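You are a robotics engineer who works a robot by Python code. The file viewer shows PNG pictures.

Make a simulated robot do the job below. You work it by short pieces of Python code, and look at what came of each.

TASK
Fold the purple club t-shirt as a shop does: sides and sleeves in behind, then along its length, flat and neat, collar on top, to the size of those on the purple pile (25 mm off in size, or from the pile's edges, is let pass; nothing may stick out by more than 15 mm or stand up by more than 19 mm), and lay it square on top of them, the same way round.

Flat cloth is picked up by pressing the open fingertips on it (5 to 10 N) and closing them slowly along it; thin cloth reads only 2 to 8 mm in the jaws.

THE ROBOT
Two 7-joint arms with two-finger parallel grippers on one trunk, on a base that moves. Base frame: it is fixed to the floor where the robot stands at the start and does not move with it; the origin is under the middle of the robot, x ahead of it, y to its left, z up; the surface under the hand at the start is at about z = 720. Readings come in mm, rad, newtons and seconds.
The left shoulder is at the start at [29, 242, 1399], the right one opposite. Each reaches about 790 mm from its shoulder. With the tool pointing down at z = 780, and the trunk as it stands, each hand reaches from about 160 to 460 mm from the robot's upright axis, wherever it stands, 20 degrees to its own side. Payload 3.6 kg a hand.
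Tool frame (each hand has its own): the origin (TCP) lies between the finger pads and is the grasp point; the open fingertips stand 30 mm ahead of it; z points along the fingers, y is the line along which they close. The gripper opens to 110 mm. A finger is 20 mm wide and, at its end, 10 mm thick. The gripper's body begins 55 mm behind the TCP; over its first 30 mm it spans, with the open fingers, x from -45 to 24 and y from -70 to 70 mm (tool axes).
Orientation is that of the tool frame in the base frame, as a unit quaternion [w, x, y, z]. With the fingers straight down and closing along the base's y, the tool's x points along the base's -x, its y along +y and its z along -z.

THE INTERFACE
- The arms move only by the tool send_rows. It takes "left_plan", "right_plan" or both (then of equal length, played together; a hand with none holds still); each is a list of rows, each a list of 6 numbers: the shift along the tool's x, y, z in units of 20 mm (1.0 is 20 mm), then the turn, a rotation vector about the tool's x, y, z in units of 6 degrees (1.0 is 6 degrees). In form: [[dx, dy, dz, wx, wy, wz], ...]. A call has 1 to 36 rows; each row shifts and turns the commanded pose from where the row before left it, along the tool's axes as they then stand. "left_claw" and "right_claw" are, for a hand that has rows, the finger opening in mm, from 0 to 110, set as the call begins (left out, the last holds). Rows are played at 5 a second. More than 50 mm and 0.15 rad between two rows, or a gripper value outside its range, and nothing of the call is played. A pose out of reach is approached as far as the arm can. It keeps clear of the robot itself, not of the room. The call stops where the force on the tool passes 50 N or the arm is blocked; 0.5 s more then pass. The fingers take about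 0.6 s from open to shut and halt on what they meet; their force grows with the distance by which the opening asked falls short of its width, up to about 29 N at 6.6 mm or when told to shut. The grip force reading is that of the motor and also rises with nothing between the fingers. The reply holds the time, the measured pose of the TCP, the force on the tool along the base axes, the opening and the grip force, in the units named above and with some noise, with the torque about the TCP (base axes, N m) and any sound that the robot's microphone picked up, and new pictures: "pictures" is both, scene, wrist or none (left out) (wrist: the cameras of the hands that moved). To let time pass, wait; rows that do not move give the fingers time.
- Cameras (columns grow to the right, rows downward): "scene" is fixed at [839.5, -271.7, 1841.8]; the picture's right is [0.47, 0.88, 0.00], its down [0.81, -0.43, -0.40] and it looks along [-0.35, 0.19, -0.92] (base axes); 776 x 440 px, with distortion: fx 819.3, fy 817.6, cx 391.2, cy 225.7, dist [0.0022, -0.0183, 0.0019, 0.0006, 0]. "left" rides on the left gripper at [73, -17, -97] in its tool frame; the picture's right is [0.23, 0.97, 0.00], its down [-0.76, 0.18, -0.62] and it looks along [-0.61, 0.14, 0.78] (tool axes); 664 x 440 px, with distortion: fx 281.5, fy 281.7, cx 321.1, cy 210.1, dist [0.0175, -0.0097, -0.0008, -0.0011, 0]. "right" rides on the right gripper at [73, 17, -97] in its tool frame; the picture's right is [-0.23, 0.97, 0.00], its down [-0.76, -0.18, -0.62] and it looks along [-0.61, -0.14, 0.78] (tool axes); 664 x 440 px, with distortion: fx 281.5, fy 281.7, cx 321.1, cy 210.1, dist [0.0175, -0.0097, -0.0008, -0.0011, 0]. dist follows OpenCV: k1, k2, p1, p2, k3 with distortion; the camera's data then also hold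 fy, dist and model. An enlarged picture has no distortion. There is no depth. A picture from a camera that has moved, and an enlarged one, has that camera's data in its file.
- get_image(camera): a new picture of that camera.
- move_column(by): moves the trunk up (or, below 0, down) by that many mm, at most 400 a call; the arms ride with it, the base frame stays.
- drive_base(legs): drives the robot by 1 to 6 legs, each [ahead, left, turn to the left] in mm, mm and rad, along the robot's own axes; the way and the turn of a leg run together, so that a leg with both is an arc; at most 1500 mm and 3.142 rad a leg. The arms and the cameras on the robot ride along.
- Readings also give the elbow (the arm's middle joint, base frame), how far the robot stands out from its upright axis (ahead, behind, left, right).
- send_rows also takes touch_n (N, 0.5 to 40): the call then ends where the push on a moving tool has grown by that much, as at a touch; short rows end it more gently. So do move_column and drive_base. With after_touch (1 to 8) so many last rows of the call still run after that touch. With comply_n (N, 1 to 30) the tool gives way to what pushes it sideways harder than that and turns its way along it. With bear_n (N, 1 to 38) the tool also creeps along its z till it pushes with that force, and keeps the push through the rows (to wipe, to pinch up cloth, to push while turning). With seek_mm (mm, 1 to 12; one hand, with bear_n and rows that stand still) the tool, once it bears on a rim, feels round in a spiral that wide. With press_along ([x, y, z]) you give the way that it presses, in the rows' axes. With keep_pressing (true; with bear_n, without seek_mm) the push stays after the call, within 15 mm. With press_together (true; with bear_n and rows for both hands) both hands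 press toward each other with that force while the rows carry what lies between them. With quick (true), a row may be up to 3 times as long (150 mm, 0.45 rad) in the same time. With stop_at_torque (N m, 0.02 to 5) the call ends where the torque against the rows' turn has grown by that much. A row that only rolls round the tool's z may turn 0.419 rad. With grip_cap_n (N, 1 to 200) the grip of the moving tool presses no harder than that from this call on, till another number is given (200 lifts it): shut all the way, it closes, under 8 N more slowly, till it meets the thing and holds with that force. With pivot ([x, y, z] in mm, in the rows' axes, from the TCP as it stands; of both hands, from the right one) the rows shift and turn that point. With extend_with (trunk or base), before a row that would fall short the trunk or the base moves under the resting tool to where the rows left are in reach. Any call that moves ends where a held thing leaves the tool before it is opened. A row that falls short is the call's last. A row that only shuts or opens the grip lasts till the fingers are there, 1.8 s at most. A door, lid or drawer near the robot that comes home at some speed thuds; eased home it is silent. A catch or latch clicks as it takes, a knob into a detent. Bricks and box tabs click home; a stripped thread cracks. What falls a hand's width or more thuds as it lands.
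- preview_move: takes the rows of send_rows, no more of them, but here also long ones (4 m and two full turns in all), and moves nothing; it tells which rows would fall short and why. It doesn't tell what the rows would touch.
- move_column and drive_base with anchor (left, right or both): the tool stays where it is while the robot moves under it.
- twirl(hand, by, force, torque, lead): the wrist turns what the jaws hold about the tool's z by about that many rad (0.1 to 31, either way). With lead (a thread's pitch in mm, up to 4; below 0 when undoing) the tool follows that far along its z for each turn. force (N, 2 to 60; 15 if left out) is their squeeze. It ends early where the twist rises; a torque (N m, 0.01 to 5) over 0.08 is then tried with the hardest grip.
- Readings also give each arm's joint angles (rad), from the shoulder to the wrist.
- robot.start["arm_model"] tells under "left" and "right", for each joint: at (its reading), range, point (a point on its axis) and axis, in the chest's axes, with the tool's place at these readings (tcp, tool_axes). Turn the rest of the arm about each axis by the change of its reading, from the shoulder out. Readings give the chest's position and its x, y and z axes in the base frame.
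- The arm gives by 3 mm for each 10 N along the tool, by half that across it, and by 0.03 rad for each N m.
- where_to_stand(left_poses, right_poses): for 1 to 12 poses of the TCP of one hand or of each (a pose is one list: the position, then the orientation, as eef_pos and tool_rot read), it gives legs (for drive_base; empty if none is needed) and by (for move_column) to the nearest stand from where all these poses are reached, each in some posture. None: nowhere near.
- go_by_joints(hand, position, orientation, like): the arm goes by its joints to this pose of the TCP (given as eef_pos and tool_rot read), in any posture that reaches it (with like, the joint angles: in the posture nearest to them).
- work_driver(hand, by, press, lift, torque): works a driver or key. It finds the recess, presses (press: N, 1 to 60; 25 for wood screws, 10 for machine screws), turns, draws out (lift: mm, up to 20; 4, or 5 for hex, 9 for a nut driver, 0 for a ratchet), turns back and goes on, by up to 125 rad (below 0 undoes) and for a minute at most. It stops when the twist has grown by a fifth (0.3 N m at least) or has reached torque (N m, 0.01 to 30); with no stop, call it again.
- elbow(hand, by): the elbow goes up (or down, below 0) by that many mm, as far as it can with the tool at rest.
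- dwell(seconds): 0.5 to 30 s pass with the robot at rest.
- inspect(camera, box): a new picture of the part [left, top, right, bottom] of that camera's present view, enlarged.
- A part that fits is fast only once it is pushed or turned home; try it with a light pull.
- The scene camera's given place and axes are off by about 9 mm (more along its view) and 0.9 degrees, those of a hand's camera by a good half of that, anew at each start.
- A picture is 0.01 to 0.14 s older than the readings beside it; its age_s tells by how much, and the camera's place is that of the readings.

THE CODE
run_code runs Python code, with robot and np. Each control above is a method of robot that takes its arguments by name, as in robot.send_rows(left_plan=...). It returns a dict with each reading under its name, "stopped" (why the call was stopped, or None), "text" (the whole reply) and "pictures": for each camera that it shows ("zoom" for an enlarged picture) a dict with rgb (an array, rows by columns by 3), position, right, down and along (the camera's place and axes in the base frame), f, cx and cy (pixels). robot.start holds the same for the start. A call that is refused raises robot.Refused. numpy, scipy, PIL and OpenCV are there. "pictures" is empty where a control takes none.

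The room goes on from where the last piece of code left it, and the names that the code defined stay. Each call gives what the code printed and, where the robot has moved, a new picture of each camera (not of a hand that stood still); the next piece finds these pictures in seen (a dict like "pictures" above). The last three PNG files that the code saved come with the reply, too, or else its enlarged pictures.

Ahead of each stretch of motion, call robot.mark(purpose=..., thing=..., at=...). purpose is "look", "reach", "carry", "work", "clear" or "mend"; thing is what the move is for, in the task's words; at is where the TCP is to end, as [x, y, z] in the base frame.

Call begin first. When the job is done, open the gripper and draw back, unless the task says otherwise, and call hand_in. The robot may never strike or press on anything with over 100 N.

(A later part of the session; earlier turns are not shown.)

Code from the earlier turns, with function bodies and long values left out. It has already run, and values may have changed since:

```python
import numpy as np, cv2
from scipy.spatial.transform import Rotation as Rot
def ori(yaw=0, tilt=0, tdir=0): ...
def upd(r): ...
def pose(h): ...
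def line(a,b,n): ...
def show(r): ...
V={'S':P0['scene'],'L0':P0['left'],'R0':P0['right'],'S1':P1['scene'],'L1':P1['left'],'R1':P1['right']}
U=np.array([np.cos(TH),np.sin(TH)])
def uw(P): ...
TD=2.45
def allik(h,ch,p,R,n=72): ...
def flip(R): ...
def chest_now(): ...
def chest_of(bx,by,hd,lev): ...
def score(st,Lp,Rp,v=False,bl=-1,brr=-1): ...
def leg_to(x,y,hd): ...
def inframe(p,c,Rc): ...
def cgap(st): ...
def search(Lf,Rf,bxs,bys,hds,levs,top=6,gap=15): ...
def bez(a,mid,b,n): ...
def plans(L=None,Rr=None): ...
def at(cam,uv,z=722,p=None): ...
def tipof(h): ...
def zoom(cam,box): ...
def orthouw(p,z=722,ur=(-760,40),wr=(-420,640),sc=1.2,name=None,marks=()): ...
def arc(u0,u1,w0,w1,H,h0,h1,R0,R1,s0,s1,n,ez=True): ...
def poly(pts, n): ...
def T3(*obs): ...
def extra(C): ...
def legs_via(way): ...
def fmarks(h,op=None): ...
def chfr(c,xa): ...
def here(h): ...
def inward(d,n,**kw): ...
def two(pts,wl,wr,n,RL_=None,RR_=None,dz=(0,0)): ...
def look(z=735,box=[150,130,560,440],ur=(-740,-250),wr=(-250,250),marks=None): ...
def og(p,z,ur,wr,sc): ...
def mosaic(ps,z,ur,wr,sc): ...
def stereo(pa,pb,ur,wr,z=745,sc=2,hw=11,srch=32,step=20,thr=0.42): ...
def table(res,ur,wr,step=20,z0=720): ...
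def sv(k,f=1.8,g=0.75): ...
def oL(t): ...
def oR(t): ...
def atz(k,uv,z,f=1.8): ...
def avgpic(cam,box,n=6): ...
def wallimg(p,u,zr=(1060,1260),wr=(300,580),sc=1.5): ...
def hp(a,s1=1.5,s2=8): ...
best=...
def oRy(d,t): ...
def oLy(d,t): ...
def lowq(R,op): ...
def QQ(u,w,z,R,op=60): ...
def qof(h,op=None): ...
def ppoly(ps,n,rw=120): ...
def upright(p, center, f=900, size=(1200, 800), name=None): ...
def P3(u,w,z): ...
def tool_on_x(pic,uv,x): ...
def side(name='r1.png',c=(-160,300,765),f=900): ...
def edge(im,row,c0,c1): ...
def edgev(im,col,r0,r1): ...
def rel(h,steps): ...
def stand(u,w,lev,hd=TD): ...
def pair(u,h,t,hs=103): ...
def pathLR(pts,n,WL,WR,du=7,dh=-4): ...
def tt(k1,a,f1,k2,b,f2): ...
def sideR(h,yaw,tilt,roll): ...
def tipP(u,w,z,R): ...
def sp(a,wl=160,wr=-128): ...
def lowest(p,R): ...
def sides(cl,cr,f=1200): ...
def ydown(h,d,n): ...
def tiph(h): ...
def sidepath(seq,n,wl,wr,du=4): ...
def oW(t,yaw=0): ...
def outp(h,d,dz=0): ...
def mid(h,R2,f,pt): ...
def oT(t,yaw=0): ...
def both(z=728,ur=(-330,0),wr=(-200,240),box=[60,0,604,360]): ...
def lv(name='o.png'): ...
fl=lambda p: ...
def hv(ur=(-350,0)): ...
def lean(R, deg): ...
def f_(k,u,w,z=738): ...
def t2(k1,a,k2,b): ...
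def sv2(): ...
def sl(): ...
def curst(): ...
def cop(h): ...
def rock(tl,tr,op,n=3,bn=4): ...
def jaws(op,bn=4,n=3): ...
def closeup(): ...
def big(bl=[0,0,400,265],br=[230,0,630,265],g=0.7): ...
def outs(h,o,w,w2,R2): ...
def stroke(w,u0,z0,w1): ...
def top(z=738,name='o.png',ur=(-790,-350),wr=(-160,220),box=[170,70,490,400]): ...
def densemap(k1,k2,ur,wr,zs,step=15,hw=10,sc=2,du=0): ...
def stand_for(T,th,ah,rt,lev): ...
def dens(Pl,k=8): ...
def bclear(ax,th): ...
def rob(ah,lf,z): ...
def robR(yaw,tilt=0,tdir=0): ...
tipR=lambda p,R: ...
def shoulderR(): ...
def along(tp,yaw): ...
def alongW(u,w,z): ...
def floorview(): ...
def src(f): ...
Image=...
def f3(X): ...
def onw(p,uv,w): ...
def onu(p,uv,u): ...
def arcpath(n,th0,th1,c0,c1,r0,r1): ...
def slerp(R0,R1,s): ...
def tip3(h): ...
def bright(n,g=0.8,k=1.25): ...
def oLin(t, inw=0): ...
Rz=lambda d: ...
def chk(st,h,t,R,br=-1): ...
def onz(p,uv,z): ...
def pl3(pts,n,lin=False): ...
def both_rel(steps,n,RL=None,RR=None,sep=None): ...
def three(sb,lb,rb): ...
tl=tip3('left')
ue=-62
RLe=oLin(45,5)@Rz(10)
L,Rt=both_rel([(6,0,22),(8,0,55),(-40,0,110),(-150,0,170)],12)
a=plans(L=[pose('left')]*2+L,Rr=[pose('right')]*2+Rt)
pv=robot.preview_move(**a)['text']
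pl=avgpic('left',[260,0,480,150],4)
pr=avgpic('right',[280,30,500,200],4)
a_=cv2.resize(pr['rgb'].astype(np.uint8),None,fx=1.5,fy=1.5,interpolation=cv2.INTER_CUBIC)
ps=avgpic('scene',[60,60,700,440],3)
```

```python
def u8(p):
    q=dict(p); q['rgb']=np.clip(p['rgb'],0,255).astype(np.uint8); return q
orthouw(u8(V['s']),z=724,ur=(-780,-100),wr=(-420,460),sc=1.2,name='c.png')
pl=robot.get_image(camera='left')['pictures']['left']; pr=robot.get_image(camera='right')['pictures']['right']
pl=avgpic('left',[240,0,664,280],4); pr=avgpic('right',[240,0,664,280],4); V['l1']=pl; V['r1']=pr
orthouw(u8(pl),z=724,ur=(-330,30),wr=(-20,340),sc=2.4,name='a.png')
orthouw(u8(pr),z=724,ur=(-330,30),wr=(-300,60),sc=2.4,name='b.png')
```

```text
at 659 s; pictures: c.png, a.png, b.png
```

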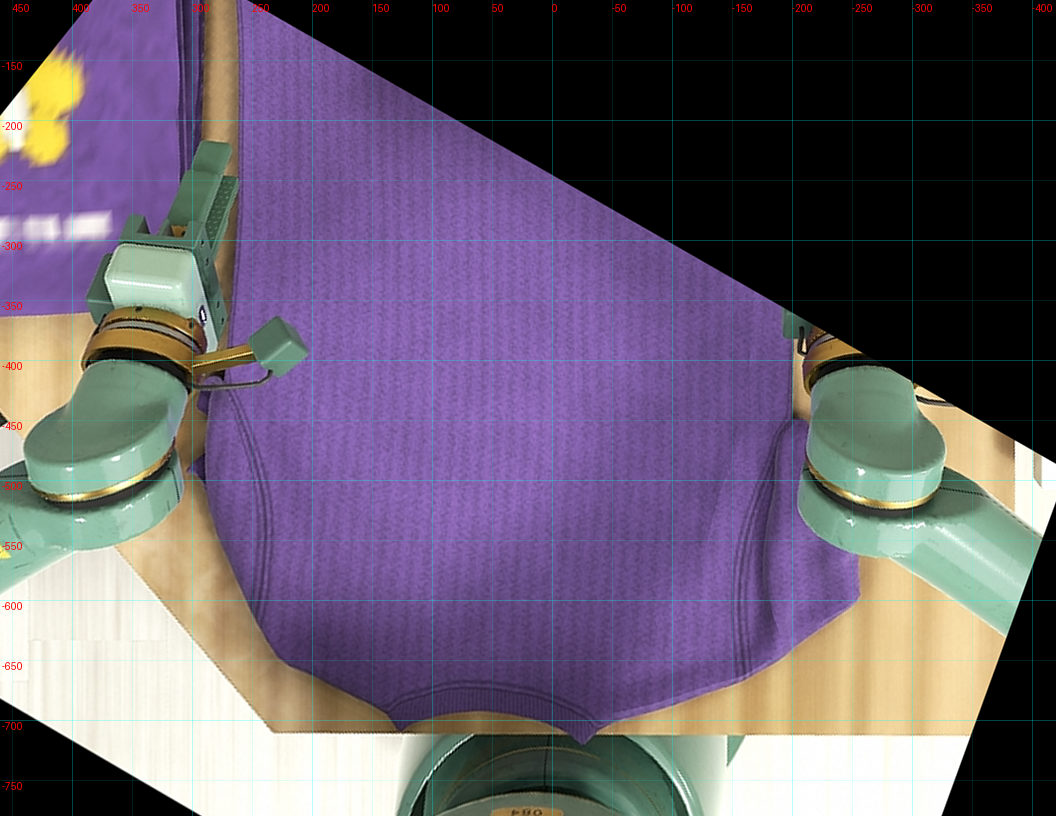

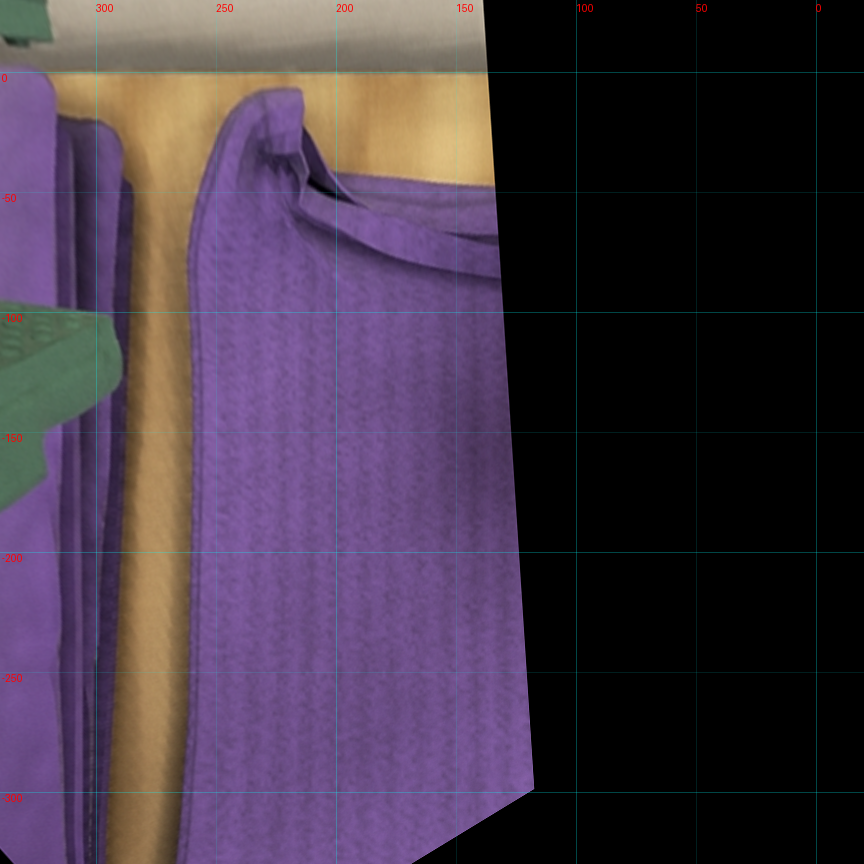

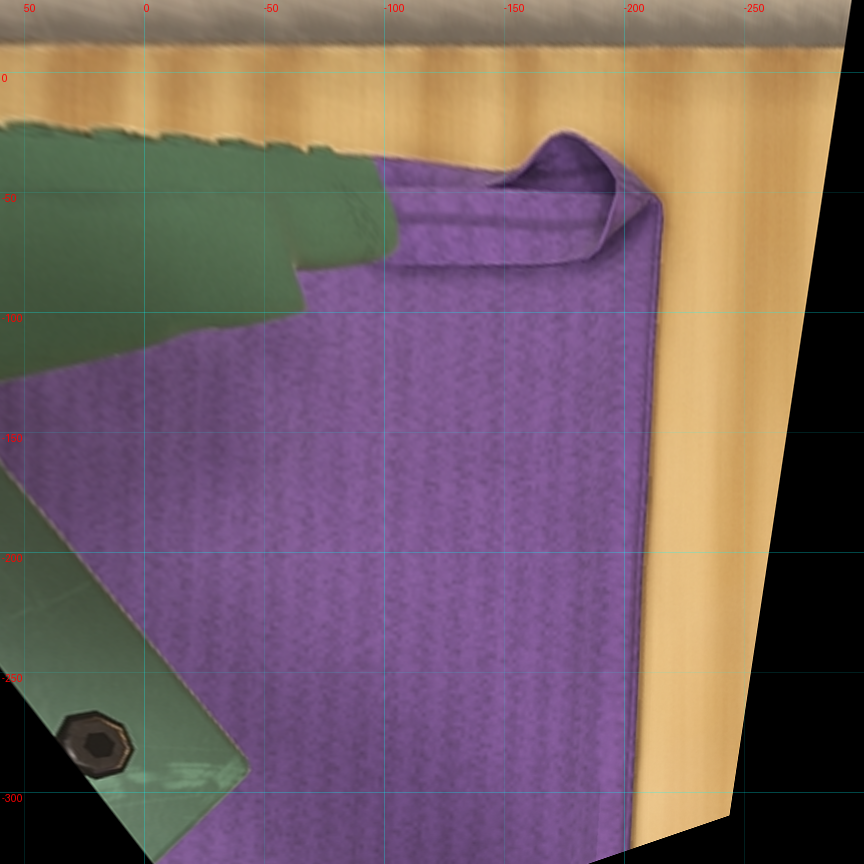

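```python
for k in ['L_hemR','R_slv','R_hemL','L_hemL','R_hemR','l9','r9','l14','r19','l19']:
    p=V[k]; 
    Rc=np.array([p['right'],p['down'],p['along']]).T
    h='left' if k[0] in 'Ll' else 'right'
    Rt_=np.array([[0.23,0.97,0],[-0.76,0.18,-0.62],[-0.61,0.14,0.78]]).T if h=='left' else np.array([[-0.23,0.97,0],[-0.76,-0.18,-0.62],[-0.61,-0.14,0.78]]).T
    R=Rc@np.linalg.inv(Rt_); pos=np.array(p['position'])-R@np.array([73,-17 if h=='left' else 17,-97])
    print(k,f3(pos+30*R[:,2]),'x',R[:,0].round(2),'z',R[:,2].round(2))
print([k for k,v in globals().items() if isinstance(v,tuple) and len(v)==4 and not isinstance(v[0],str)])
for k,v in list(globals().items()):
    if isinstance(v,tuple) and len(v)==4 and all(np.isscalar(x) for x in v): print(k,np.round(v,1),uw(np.array([v[0],v[1],0])).round(0))
```

```text
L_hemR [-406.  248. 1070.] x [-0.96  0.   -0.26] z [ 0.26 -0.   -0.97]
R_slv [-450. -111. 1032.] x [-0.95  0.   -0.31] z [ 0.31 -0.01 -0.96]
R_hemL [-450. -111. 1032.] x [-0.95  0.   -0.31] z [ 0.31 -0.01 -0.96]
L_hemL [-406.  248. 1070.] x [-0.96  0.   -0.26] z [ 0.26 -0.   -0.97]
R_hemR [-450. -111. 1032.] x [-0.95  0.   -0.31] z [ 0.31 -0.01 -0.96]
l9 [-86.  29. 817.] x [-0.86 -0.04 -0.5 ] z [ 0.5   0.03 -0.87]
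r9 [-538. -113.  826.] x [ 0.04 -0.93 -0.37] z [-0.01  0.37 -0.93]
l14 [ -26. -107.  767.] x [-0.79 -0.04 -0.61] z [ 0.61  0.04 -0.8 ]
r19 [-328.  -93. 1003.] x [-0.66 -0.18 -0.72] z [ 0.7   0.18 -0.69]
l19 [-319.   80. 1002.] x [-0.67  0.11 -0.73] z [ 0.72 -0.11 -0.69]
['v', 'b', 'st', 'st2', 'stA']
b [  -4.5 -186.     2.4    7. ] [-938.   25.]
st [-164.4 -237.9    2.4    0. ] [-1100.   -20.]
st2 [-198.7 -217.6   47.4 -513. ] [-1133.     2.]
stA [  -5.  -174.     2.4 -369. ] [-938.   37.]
at 659 s; pictures: none, as the robot has not moved
```

```python
def umax(st,h,w,R,z=728,br=-1):
    ch=chest_of(*st); lo=None
    for u in range(-200,21,10):
        b=best(h,ch,tipP(u,w,z,R)[0],R,br=br)
        if b is not None and b['D']<=598: lo=u
    return lo
for st_ in [(-938,25,-369,2.45),(-938,25,-450,2.45),(-920,25,-369,2.45),(-938,-60,-369,-25),(-938,-100,-369,-35),(-920,-60,-369,-35),(-920,-60,-450,-35),(-920,0,-369,-45)]:
    st=stand(*st_)
    print(st_,'gap',round(cgap(st)),[[umax(st,'left',w,oW(t)) for w in (-220,20,260)] for t in (30,40)])
```

```text
(-938, 25, -369, 2.45) gap 60 [[None, -170, -110], [None, -140, -90]]
(-938, 25, -450, 2.45) gap 19 [[None, -120, -70], [None, -90, -40]]
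(-920, 25, -369, 2.45) gap 42 [[None, -150, -90], [None, -120, -70]]
(-938, -60, -369, -25) gap 60 [[-110, -20, -40], [-80, 10, -10]]
(-938, -100, -369, -35) gap 61 [[-40, 10, -50], [-10, 20, -20]]
(-920, -60, -369, -35) gap 43 [[-40, 20, -10], [-10, 20, 10]]
(-920, -60, -450, -35) gap 9 [[10, 20, 20], [20, 20, 20]]
(-920, 0, -369, -45) gap 45 [[-30, 20, 10], [-10, 20, 20]]
at 659 s; pictures: none, as the robot has not moved
```

```python
def oWl(t,l,yaw=0):
    # closing along w, tilt t toward wall, lean l: tips toward +w if l>0
    return Rot.from_rotvec(np.r_[U[:2],0]*np.radians(l)).as_matrix()@ori(TD+yaw,t,TD)
print(oWl(30,20).round(2))
def foldposes(side):
    if side=='R':
        Ls=[tipP(-80,-212,728,oWl(32,0)),tipP(-80,-115,820,oWl(32,-10)),tipP(-80,-18,740,oWl(32,-25))]
        Rs=[tipP(-580,-250,728,oWl(0,0)),tipP(-580,-100,870,oWl(0,-10)),tipP(-580,55,745,oWl(0,-25))]
    else:
        Ls=[tipP(-80,258,728,oWl(32,0)),tipP(-80,160,820,oWl(32,10)),tipP(-80,62,740,oWl(32,25))]
        Rs=[tipP(-560,275,728,oWl(0,0)),tipP(-560,175,830,oWl(0,10)),tipP(-560,80,745,oWl(0,25))]
    return Ls,Rs
Ls,Rs=foldposes('R')
print(score(stand(-938,-80,-369,-35),Ls,Rs,True))
res=[]
for hd in (-15,-25,-35,-45):
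  for w in (-200,-130,-60,10):
    for u,lev in ((-938,-369),(-920,-330),(-960,-420)):
        st=stand(u,w,lev,hd); s=score(st,Ls,Rs); res.append((s if np.isscalar(s) else min(s),hd,w,u,lev,round(cgap(st))))
res.sort(reverse=True); 
for x in res[:10]: print(x)
```

```text
[[-0.87 -0.04  0.49]
 [ 0.13  0.94  0.32]
 [-0.47  0.34 -0.81]]
  L ext 558 [ 1.8  0.6 -1.8  1.   1.5 -1.2  1.5] [ 558. -187.  996.] | R ext 420 [ 1.6 -0.  -1.6  1.8  2.  -2.   1.8] [ 238. -705.  945.] | arms 277 trunk 296
  none False True
  none False True
1.2384216096187386
(-9, -15, 10, -920, -330, 55)
(-9, -15, 10, -938, -369, 60)
(-9, -15, 10, -960, -420, 60)
(-9, -15, -60, -920, -330, 54)
(-9, -15, -60, -938, -369, 59)
(-9, -15, -60, -960, -420, 59)
(-9, -15, -130, -920, -330, 54)
(-9, -15, -130, -938, -369, 59)
(-9, -15, -130, -960, -420, 58)
(-9, -15, -200, -920, -330, 53)
at 659 s; pictures: none, as the robot has not moved
```

```python
import itertools
def sc2(st,Ls,Rs):
    s=score(st,Ls,Rs); return s
def oU(l,t=0,cam=1):
    # closing along u, tips toward +w by l, toward wall by t ; cam=1: camera to -w (right-hand style)
    R=oR(t) if cam==1 else oL(t)
    return Rot.from_rotvec(np.r_[U[:2],0]*np.radians(l)).as_matrix()@R
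Ls,_=foldposes('R')
for nm,Rs in [('W',[tipP(-580,-250,728,oWl(0,0)),tipP(-580,-100,860,oWl(10,10)),tipP(-580,55,745,oWl(10,10))]),
              ('W25',[tipP(-580,-250,728,oWl(0,0)),tipP(-580,-100,860,oWl(10,20)),tipP(-580,55,745,oWl(10,25))]),
              ('U',[tipP(-580,-250,728,oU(10)),tipP(-580,-100,860,oU(20)),tipP(-580,55,745,oU(20))])]:
    res=[]
    for hd in (-10,-20,-30,-40):
      for w in (-200,-130,-60,10):
        for u,lev in ((-938,-369),(-915,-300),(-960,-420)):
            st=stand(u,w,lev,hd); s=sc2(st,Ls,Rs); res.append((round(float(s),2),hd,w,u,lev))
    res.sort(reverse=True); print(nm,res[:6])
    b=res[0]; score(stand(b[3],b[2],b[4],b[1]),Ls,Rs,True)
```

```text
W [(-9.0, -10, 10, -915, -300), (-9.0, -10, 10, -938, -369), (-9.0, -10, 10, -960, -420), (-9.0, -10, -60, -915, -300), (-9.0, -10, -60, -938, -369), (-9.0, -10, -60, -960, -420)]
  none True False
  none True False
  none True False
W25 [(-9.0, -10, 10, -915, -300), (-9.0, -10, 10, -938, -369), (-9.0, -10, 10, -960, -420), (-9.0, -10, -60, -915, -300), (-9.0, -10, -60, -938, -369), (-9.0, -10, -60, -960, -420)]
  none True False
  none True False
  none True False
U [(-9.0, -10, 10, -915, -300), (-9.0, -10, 10, -938, -369), (-9.0, -10, 10, -960, -420), (-9.0, -10, -60, -915, -300), (-9.0, -10, -60, -938, -369), (-9.0, -10, -60, -960, -420)]
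  none True False
  none True False
  none True False
at 659 s; pictures: none, as the robot has not moved
```

```python
def feas(st,h,ps,br=-1):
    ch=chest_of(*st); out=[]
    for p,R in ps:
        b=best(h,ch,p,R,br=br); out.append('  - ' if b is None else '%4.2f'%b['m'])
    return ' '.join(out)
Ls,_=foldposes('R')
Ls=Ls+[tipP(-80,-18,740,oWl(32,0)),tipP(-80,-18,740,oWl(32,-12))]
Rs=[tipP(-580,-250,728,oWl(0,0)),tipP(-580,-100,860,oWl(10,10)),tipP(-580,55,745,oWl(10,10)),tipP(-580,55,745,oWl(10,25)),tipP(-580,55,745,oU(20)),tipP(-580,55,745,oWl(0,-20))]
for hd in (-15,-25,-35):
  for w in (-160,-80,0):
    st=stand(-938,w,-369,hd)
    print(hd,w,'L',feas(st,'left',Ls),'| R',feas(st,'right',Rs),'| R any',feas(st,'right',Rs,None))
```

```text
-15 -160 L   -  0.97 0.63 0.71 0.79 | R 0.53 0.18   -    -    -    -  | R any 0.53 0.18   -    -    -    - 
-15 -80 L   -  0.73 0.61 0.67 0.74 | R 0.78 0.41   -  0.13 0.07   -  | R any 0.78 0.41   -  0.13 0.07   - 
-15 0 L   -    -  0.57 0.52 0.60 | R 0.83 0.61 0.20 0.38 0.33   -  | R any 0.83 0.61 0.20 0.38 0.33   - 
-25 -160 L 0.66 1.17 0.64 0.84 0.79 | R 0.35 0.00   -    -    -    -  | R any 0.35 0.00   -    -    -    - 
-25 -80 L 0.41 1.12 0.62 0.79 0.74 | R 0.58 0.25   -    -    -    -  | R any 0.58 0.25   -    -    -    - 
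-25 0 L   -  0.88 0.64 0.74 0.70 | R 0.78 0.49 0.03 0.20 0.13   -  | R any 0.78 0.49 0.03 0.20 0.13   - 
-35 -160 L 0.77 1.31 0.65 0.46 0.86 | R 0.14   -    -    -    -    -  | R any 0.14   -    -    -    -    - 
-35 -80 L 0.72 1.17 0.64 0.96 0.91 | R 0.37 0.07   -    -    -    -  | R any 0.37 0.07   -    -    -    - 
-35 0 L 0.47 1.18 0.68 0.88 0.83 | R 0.57 0.32   -  0.03   -    -  | R any 0.57 0.32   -  0.03   -    -
at 659 s; pictures: none, as the robot has not moved
```

```python
def mm(st,h,ps,br=-1):
    ch=chest_of(*st); m=9
    for p,R in ps:
        b=best(h,ch,p,R,br=br)
        if b is None: return -9
        m=min(m,b['m'],(604-b['D'])/40)
    return m
Ls=[tipP(-85,-212,728,oWl(36,0)),tipP(-85,-18,740,oWl(32,-25))]
Rs=[tipP(-580,-250,728,oWl(0,0)),tipP(-580,-100,860,oWl(10,15)),tipP(-580,55,745,oWl(10,20))]
res=[]
for hd in (-20,-27,-35,-42):
  for w in (-40,0,40,80,120):
    for u,lev in ((-938,-369),(-920,-369),(-945,-420)):
        st=stand(u,w,lev,hd); a_=mm(st,'left',Ls)
        if a_<0: continue
        res.append((round(min(a_,mm(st,'right',Rs)),2),hd,w,u,lev,round(cgap(st))))
res.sort(reverse=True); print(res[:8])
Ls=[tipP(-85,258,728,oWl(36,0)),tipP(-85,62,740,oWl(32,25))]
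Rs=[tipP(-560,275,728,oWl(0,10)),tipP(-560,175,830,oWl(0,15)),tipP(-560,80,745,oWl(0,25))]
res=[]
for hd in (-10,-20,-27,-35):
  for w in (120,180,240,300):
    for u,lev in ((-938,-369),(-920,-369),(-880,-330)):
        st=stand(u,w,lev,hd); a_=mm(st,'left',Ls)
        if a_<0 or cgap(st)<40: continue
        res.append((round(min(a_,mm(st,'right',Rs)),2),hd,w,u,lev,round(cgap(st))))
res.sort(reverse=True); print(res[:8])
```

```text
[(np.float64(0.11), -35, 40, -920, -369, 44), (np.float64(0.11), -42, 80, -920, -369, 45), (np.float64(0.06), -27, 0, -945, -420, 47), (np.float64(0.04), -35, 40, -945, -420, 50), (np.float64(0.03), -42, 80, -945, -420, 52), (-9, -27, -40, -920, -369, 43), (-9, -27, -40, -938, -369, 61), (-9, -27, -40, -945, -420, 47)]
[(-9, -27, 120, -920, -369, 44), (-9, -27, 120, -938, -369, 62), (-9, -35, 180, -920, -369, 45), (-9, -35, 180, -938, -369, 63), (-9, -35, 120, -920, -369, 45), (-9, -35, 120, -938, -369, 63)]
at 659 s; pictures: none, as the robot has not moved
```

```python
pL=tipP(-190,130,860,oW(32)); pR=tipP(-560,-290,880,oWl(5,0))
L=line(pose('left'),pL,16); Rt=line(pose('right'),pR,16)
a=plans(L=L,Rr=Rt)
print(np.linalg.norm(np.array(a['left_plan'])[:,3:],axis=1).max(),np.linalg.norm(np.array(a['right_plan'])[:,3:],axis=1).max())
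print(robot.preview_move(**a)['text'])
S1=stand(-928,-70,-369,-35)
for s in np.linspace(0,1,5):
    st=stand(-938+10*s,25-95*s,-369,2.45-37.45*s)
    print(round(cgap(st)),feas(st,'left',[pL]),feas(st,'right',[pR]))
print(legs_via([(S1[0],S1[1],-35)]))
```

```text
1.0913691431023187 1.2572897276481163
every row is in reach
60 0.72 0.41
57 1.10 0.44
55 1.16 0.42
53 1.14 0.45
51 0.55 0.47
chest gaps [54, 51, 48, 47, 46, 45, 46, 47, 49, 51]
[[38.679929301406666, -89.3482513821756, -0.6528652381980153]]
at 659 s; pictures: scene
```

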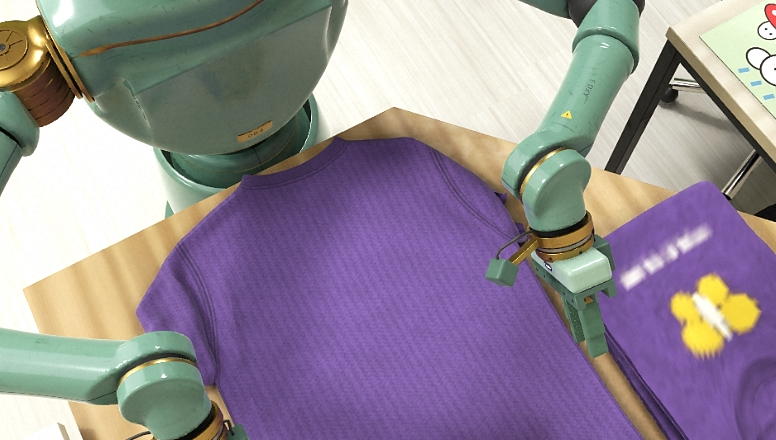

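```python
robot.mark(purpose="reach",thing="hem and right sleeve of the purple t-shirt",at=[float(x) for x in pL[0]])
r=robot.send_rows(**a,left_claw=0,right_claw=44); upd(r); show(r)
ims=[cv2.resize(np.clip(V[k]['rgb'],0,255).astype(np.uint8),(664,440)) for k in ['lf','rf','lw','rw']]
Image.fromarray(np.vstack([np.hstack(ims[:2]),np.hstack(ims[2:])])).save('a.png')
for k in ['lf','rf','lw','rw']: print(k,f3(np.array(V[k]['position'])),np.round(V[k]['along'],2))
```

```text
t 663.2 stopped: None
left [721.7 -50.7 885.9] z [ 0.53  0.02 -0.85] y [-0.05  1.   -0.  ] F [0.4, 0.6, -0.1] open 0.0 grip 23.1 elbow [418.8, 152.0, 1026.1] q [1.888, 0.342, -1.484, 1.286, 1.55, -1.583, 1.456]
right [ 383.8 -483.2  911.1] z [ 0.08  0.   -1.  ] y [-0.04  1.    0.  ] F [0.2, 0.2, 0.1] open 43.7 grip 0.0 elbow [215.1, -723.9, 1052.1] q [2.367, 1.445, -1.723, 2.487, 2.485, -2.065, 1.749]
base [-2.3, -185.6, 0.042] chest [111.3, -180.2, 1031.1] [0.9465, 0.0399, -0.3201] travel [-144.0, 619.0] out [760.0, 290.0, 390.0, 610.0]
["left joints allow a turn about the tool's z of: [4.363, -1.571]", "right joints allow a turn about the tool's z of: [1.222, -4.712]"]
lf [-871.  175.  910.] [ 0.29  0.17 -0.94]
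rf [-878.  -73.  918.] [ 0.31 -0.13 -0.94]
lw [-871.  175.  910.] [ 0.29  0.17 -0.94]
rw [-878.  -73.  918.] [ 0.31 -0.13 -0.94]
at 663 s; pictures: scene, right, left, a.png
```

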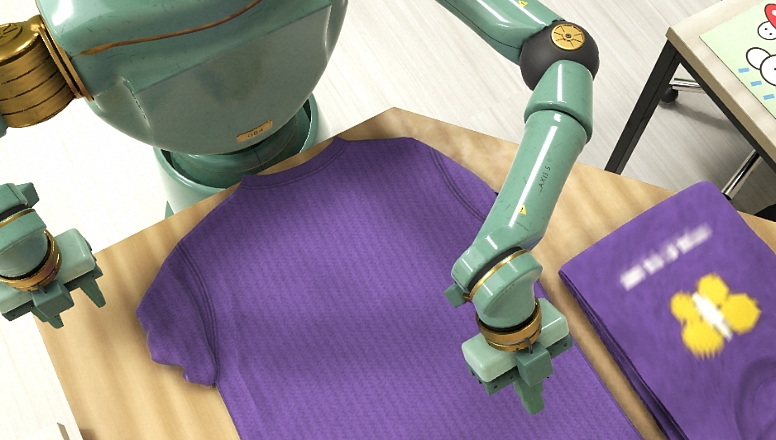

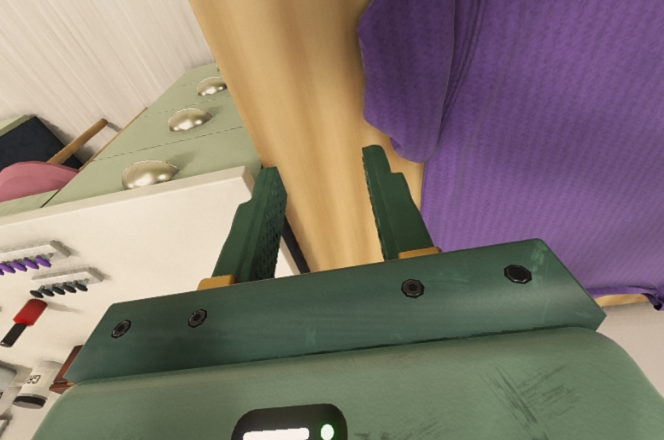

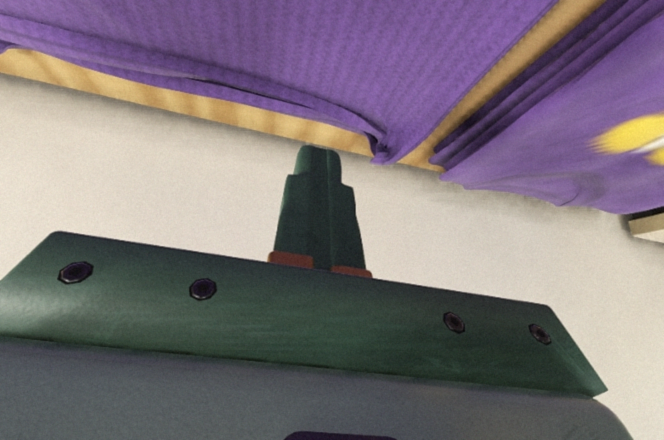

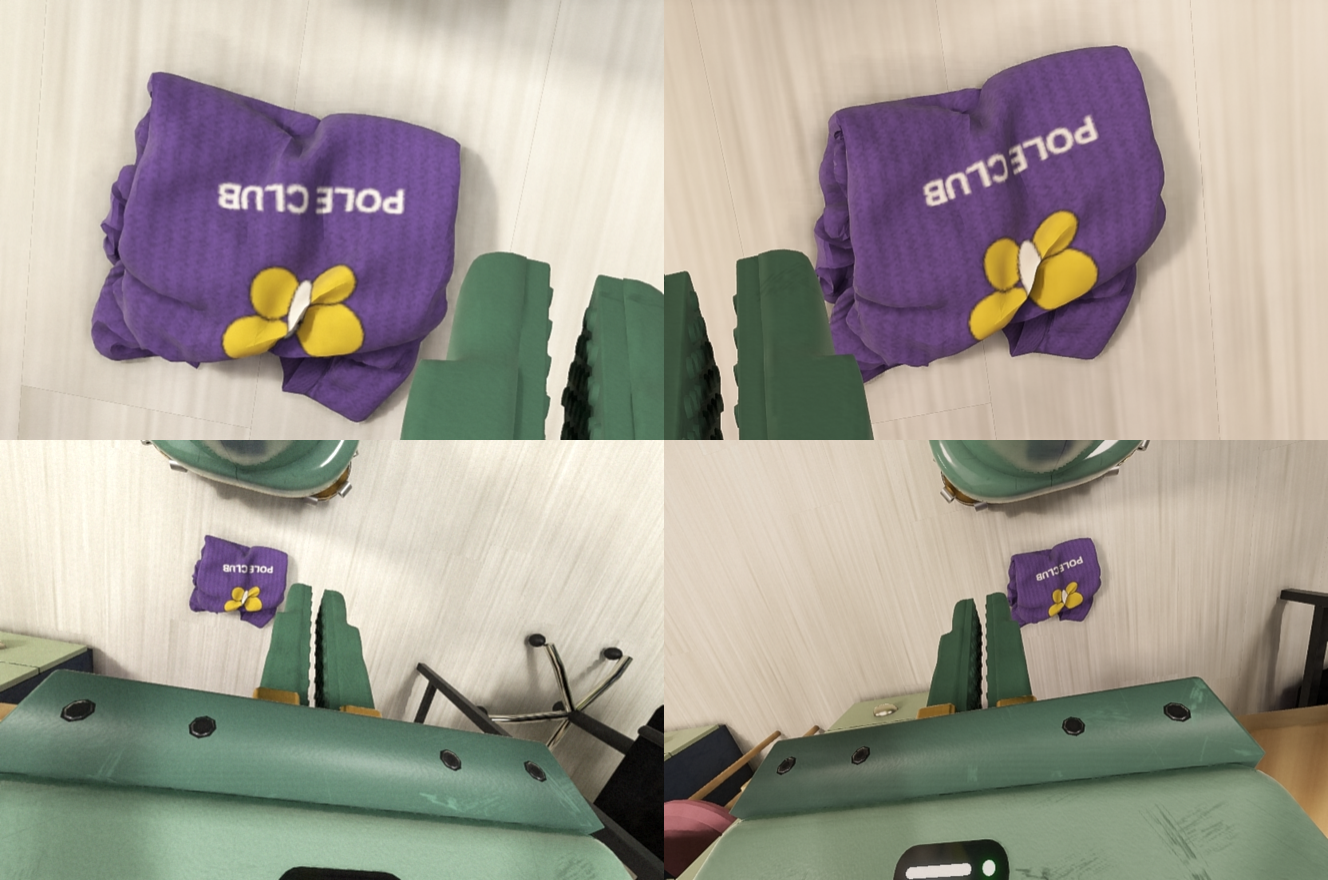

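```python
pl=avgpic('left',[0,0,440,200],4); V['l2']=pl
q=upright(u8(pl),P3(-50,20,730),f=700,size=(1500,500),name='a.png'); V['l2u']=q; bright('a.png',0.8,1.2)
ps=avgpic('scene',[110,220,270,410],4); V['s']=ps
im=cv2.resize(ps['rgb'].astype(np.uint8),None,fx=2,fy=2,interpolation=cv2.INTER_CUBIC); Image.fromarray(im).save('b.png'); bright('b.png',0.8,1.2)
pr=avgpic('right',[320,0,560,200],4); V['r2']=pr
im=cv2.resize(pr['rgb'].astype(np.uint8),None,fx=1.6,fy=1.6,interpolation=cv2.INTER_CUBIC); Image.fromarray(im).save('c.png'); bright('c.png',0.8,1.2)
```

```text
at 663 s; pictures: a.png, b.png, c.png
```

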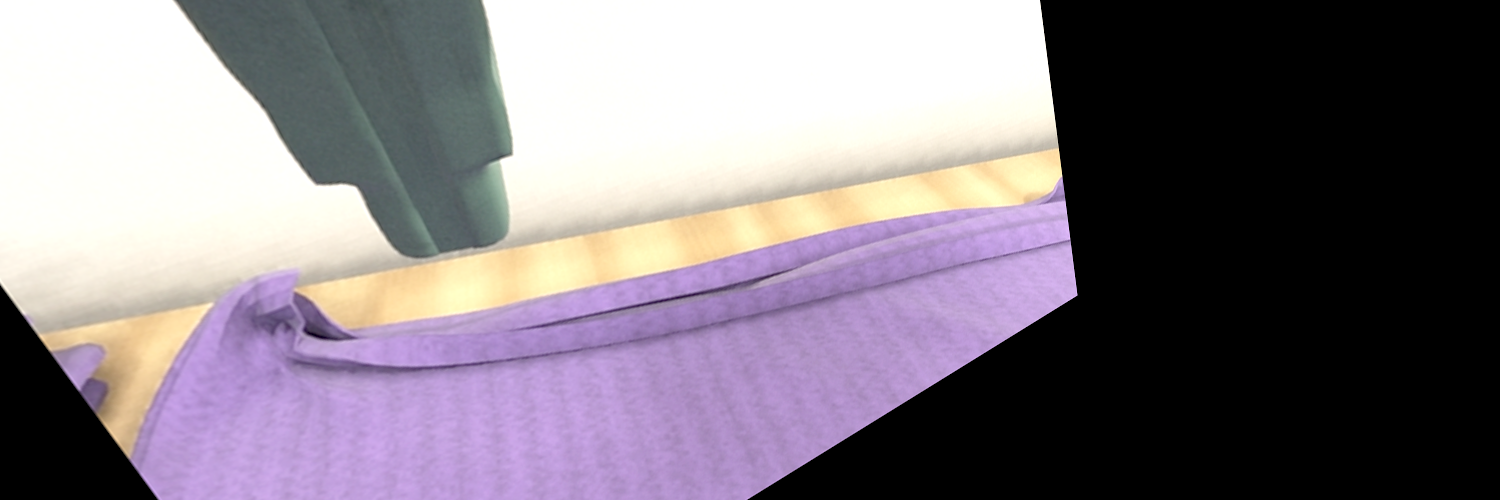

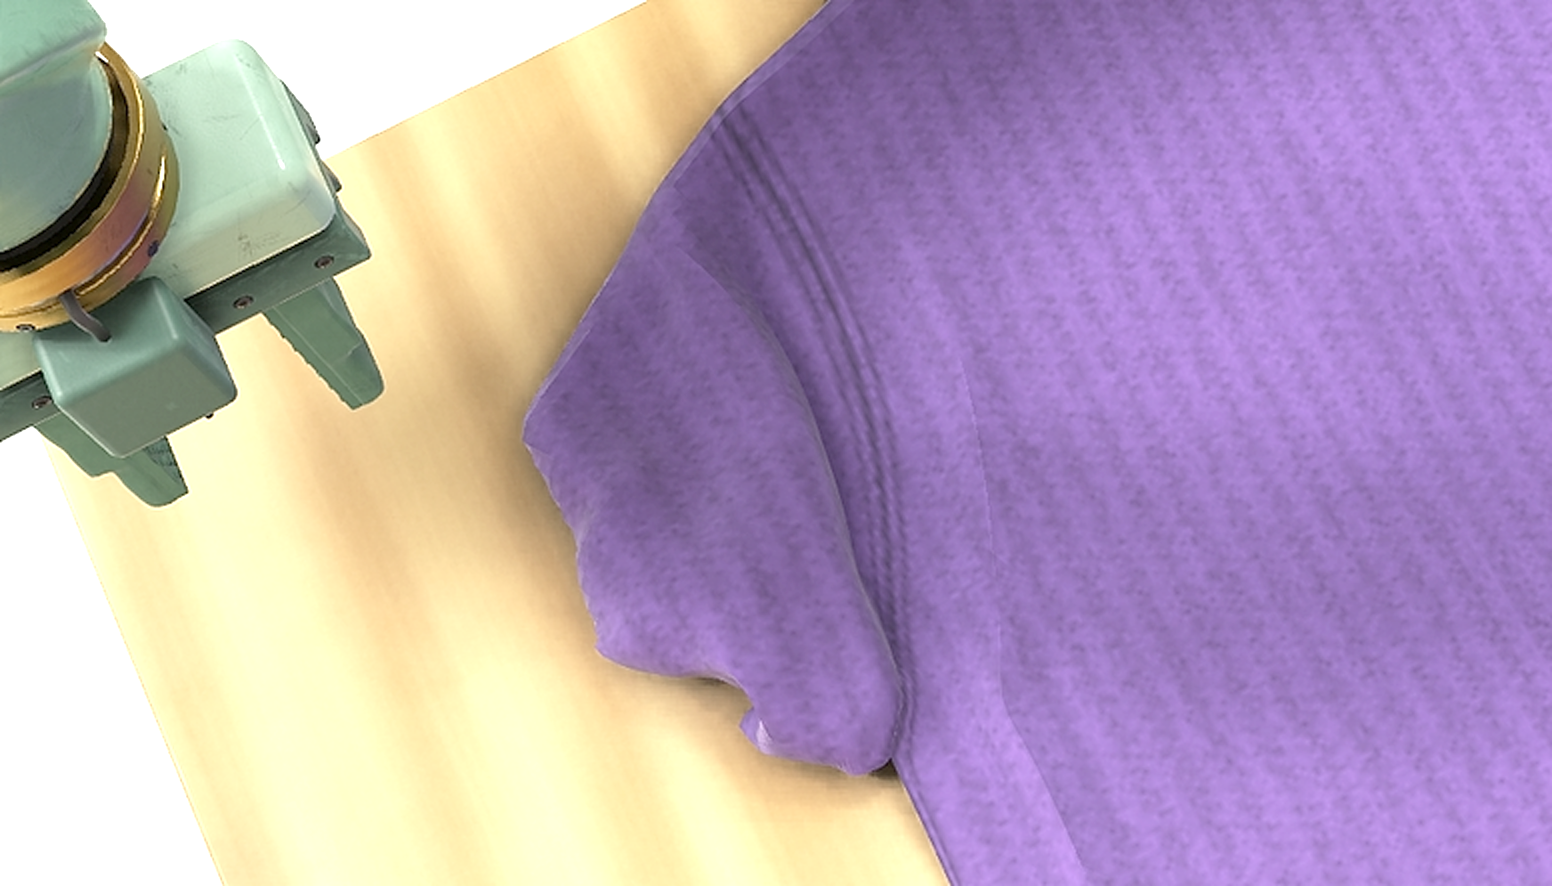

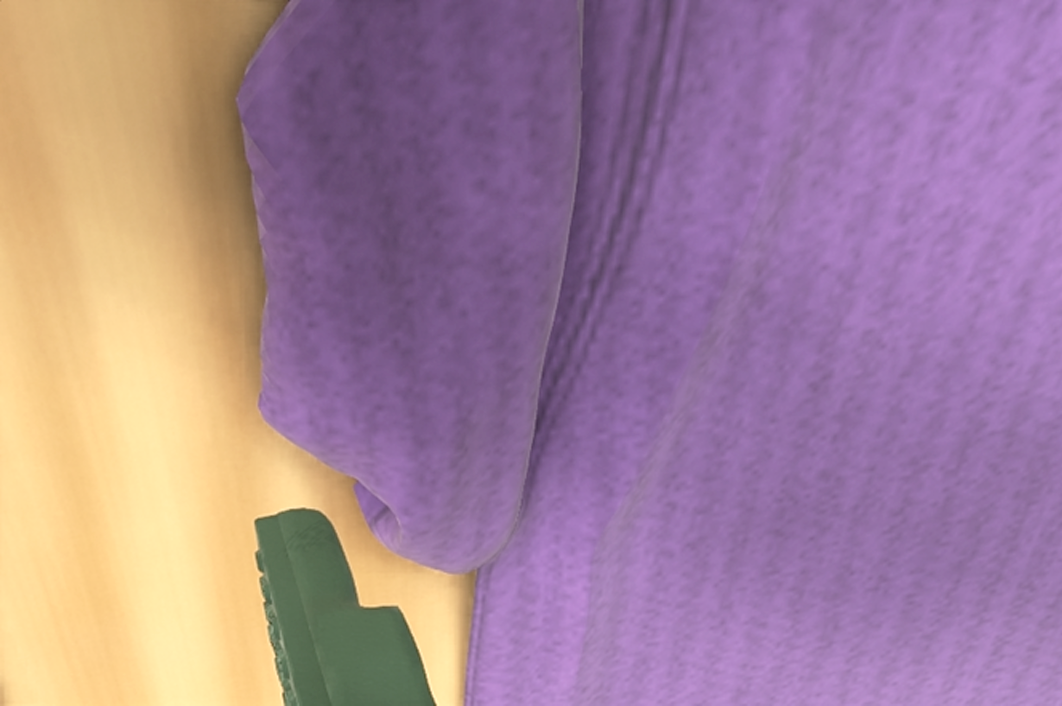

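```python
lg=legs_via([(S1[0],S1[1],-35)])
robot.mark(purpose="reach",thing="hem and right sleeve of the purple t-shirt",at=[float(x) for x in pose('left')[0]])
r=robot.drive_base(legs=lg,anchor='both'); upd(r); show(r)
print(tip3('left'),tip3('right'),cgap(curst()))
orthouw(u8(V['l2']),z=728,ur=(-200,30),wr=(-240,300),sc=2.4,name='a.png')
```

```text
chest gaps [54, 51, 49, 47, 46, 46, 46, 47, 49, 51]
t 669.0 stopped: None
left [719.8 -44.3 886.6] z [ 0.53  0.02 -0.85] y [-0.05  1.   -0.  ] F [0.8, 0.0, -0.3] open 0.0 grip 22.6 elbow [388.9, 126.0, 1026.8] q [1.899, 1.826, -1.494, 1.974, 1.623, -1.494, 1.285]
right [ 385.8 -480.8  911.4] z [ 0.08  0.   -1.  ] y [-0.04  1.   -0.  ] F [0.5, -0.1, 0.2] open 43.7 grip 0.1 elbow [224.0, -731.1, 1117.1] q [2.197, 0.113, -1.599, 1.873, 2.325, -1.752, 1.644]
base [7.9, -277.8, -0.602] chest [103.2, -345.7, 1030.6] [0.7804, -0.5369, -0.3205] travel [-144.0, 619.0] out [500.0, 320.0, 640.0, 310.0]
[-192.37439661  135.67420016  861.17152226] [-558.24916805 -286.24508246  881.49599184] 52.6942052781103
at 669 s; pictures: scene, left, a.png
```

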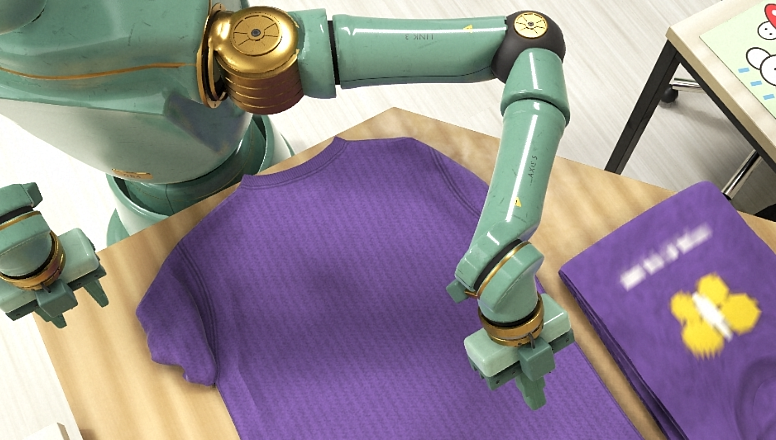

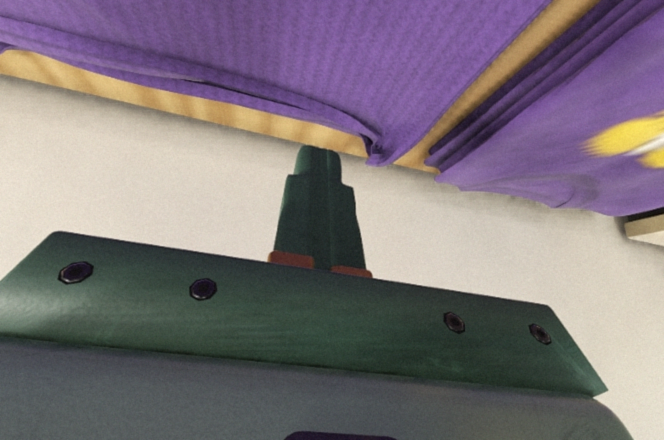

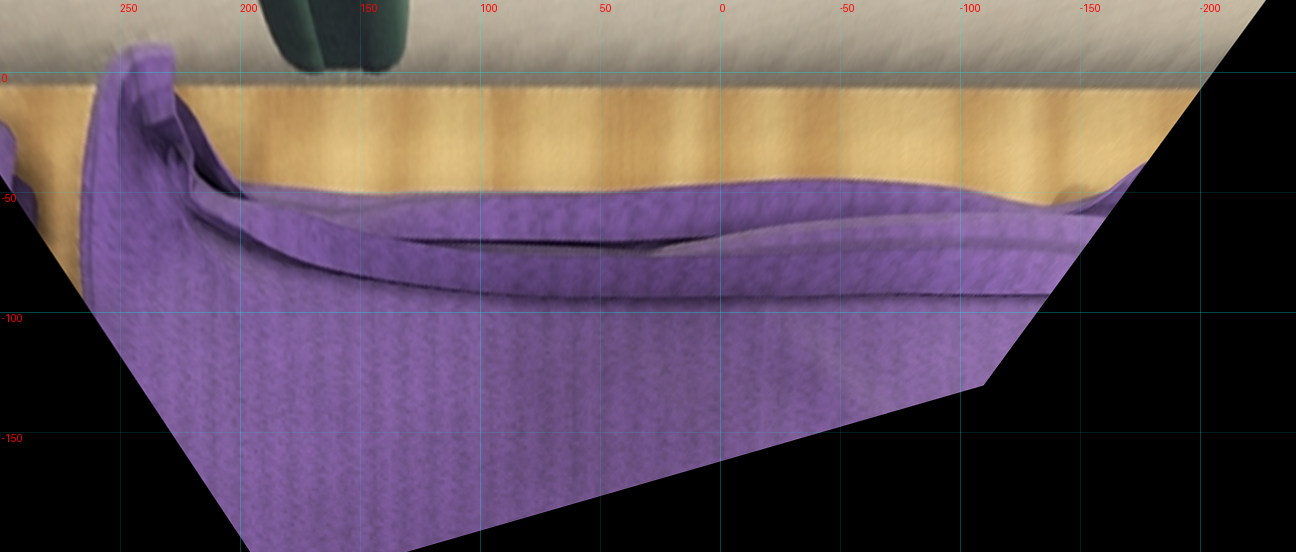

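```python
RH=oW(22)
p1=QQ(-118,120,738,RH,0)
print(f3(p1[0]+30*RH[:,2]),lowest(*p1))
L=line(pose('left'),p1,8)
test=L+line(p1,QQ(-30,120,727,RH,0),4)+line(QQ(-30,120,727,RH,0),QQ(-50,240,727,RH,0),4)+line(QQ(-50,240,727,RH,0),QQ(-50,-205,727,oW(32),0),16)
print(robot.preview_move(**plans(L=test))['text'])
robot.mark(purpose="mend",thing="hem of the purple t-shirt, smooth it",at=[float(x) for x in p1[0]])
r=robot.send_rows(**plans(L=L)); upd(r)
L=rel('left',[(0,0,-2.5*i) for i in range(1,10)]) 
print(type(L),len(L))
```

```text
[-118.  110.  738.] [[-172.0, 180.0, 808.0], [-172.0, 40.0, 808.0]]
every row is in reach
<class 'list'> 9
at 671 s; pictures: scene, left
```

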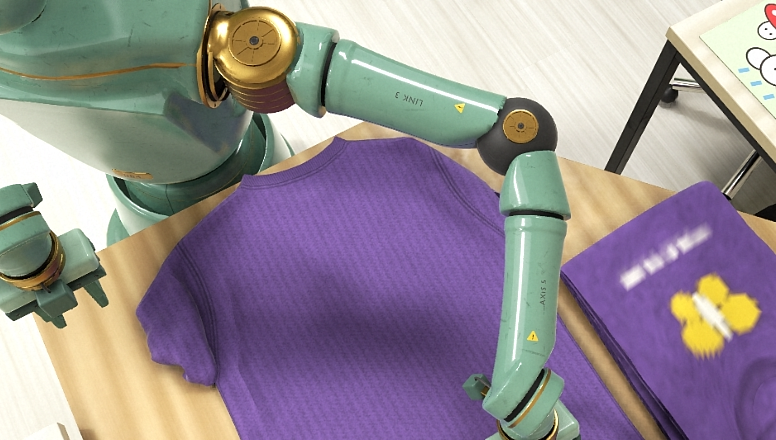

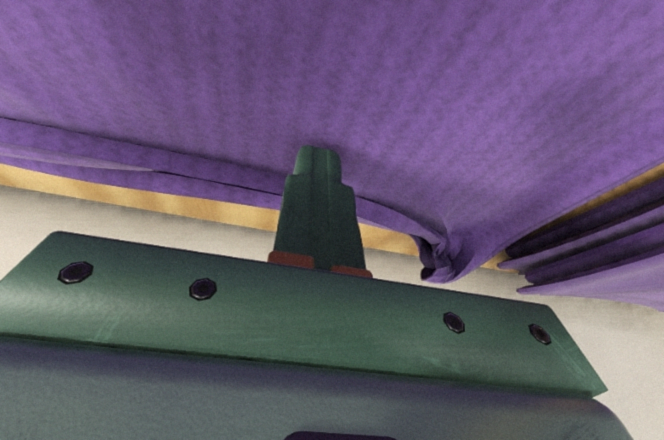

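```python
pl=avgpic('left',[0,80,520,300],3); V['l3']=pl
q=upright(u8(pl),P3(-60,90,730),f=600,size=(1500,500),name='a.png'); V['l3u']=q; bright('a.png',0.8,1.2)
orthouw(u8(V['l3']),z=728,ur=(-200,30),wr=(-240,300),sc=2.4,name='b.png')
print(f3(np.array(V['l3']['position'])),f3(np.array(V['l2']['position'])))
r=robot.send_rows(**plans(L=L),touch_n=1.5); upd(r); show(r); print(tip3('left'))
```

```text
[-229.   94.  826.] [-315.  114.  929.]
Traceback (most recent call last):
  File "code297", line 5, in <module>
    r=robot.send_rows(**plans(L=L),touch_n=1.5); upd(r); show(r); print(tip3('left'))
                        ~~~~~^^^^^
  File "code29", line 8, in plans
    if L is not None: a['left_plan']=rows_from(L,pose('left'))
                                     ~~~~~~~~~^^^^^^^^^^^^^^^^
  File "code7", line 12, in rows_from
    for p1,R1 in poses:
        ^^^^^
ValueError: too many values to unpack (expected 2)
at 671 s; pictures: a.png, b.png
```

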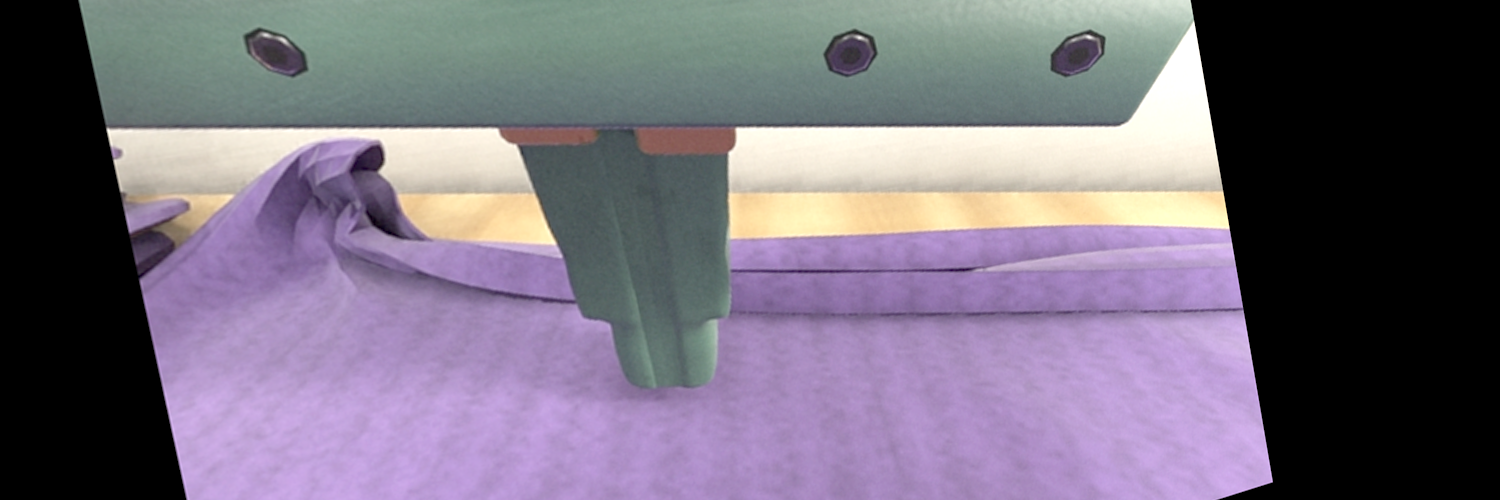

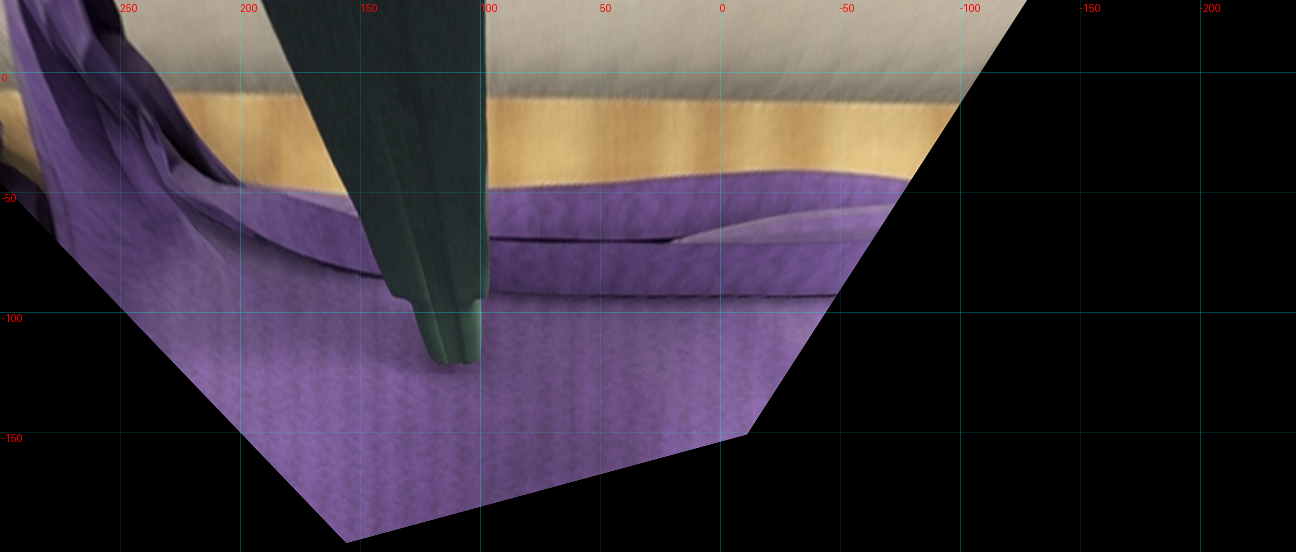

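```python
r=robot.send_rows(left_plan=rel('left',[(0,0,-2.5)]*8),touch_n=1.5); upd(r); show(r); print(tip3('left'))
```

```text
t 672.9 stopped: stopped in row 7 (left hand): the force on the tool changed by as much as was asked; the commanded pose now lies on the row's line, as far along as the tool got
left [800.1 -66.7 753.8] z [ 0.37  0.02 -0.93] y [-0.05  1.    0.  ] F [0.4, 0.2, 0.5] open 0.0 grip 22.4 elbow [481.0, 58.9, 1009.1] q [1.684, 1.452, -1.637, 1.436, 1.634, -1.168, 1.063]
right [ 385.6 -481.   911.3] z [ 0.08  0.   -1.  ] y [-0.04  1.   -0.  ] F [0.3, -0.2, 0.1] open 43.7 grip 0.0 elbow [224.0, -731.1, 1115.9] q [2.197, 0.113, -1.599, 1.873, 2.325, -1.752, 1.644]
base [7.9, -277.8, -0.602] chest [103.1, -345.9, 1030.6] [0.7805, -0.5367, -0.3206] travel [-144.0, 619.0] out [560.0, 320.0, 670.0, 310.0]
["left joints allow a turn about the tool's z of: [4.014, -1.92]", "stopped in row 7 (left hand): the force on the tool changed by as much as was asked; the commanded pose now lies on the row's line, as far along as the tool got"]
[-117.7675309   109.8814887   725.99178247]
at 673 s; pictures: scene, left
```

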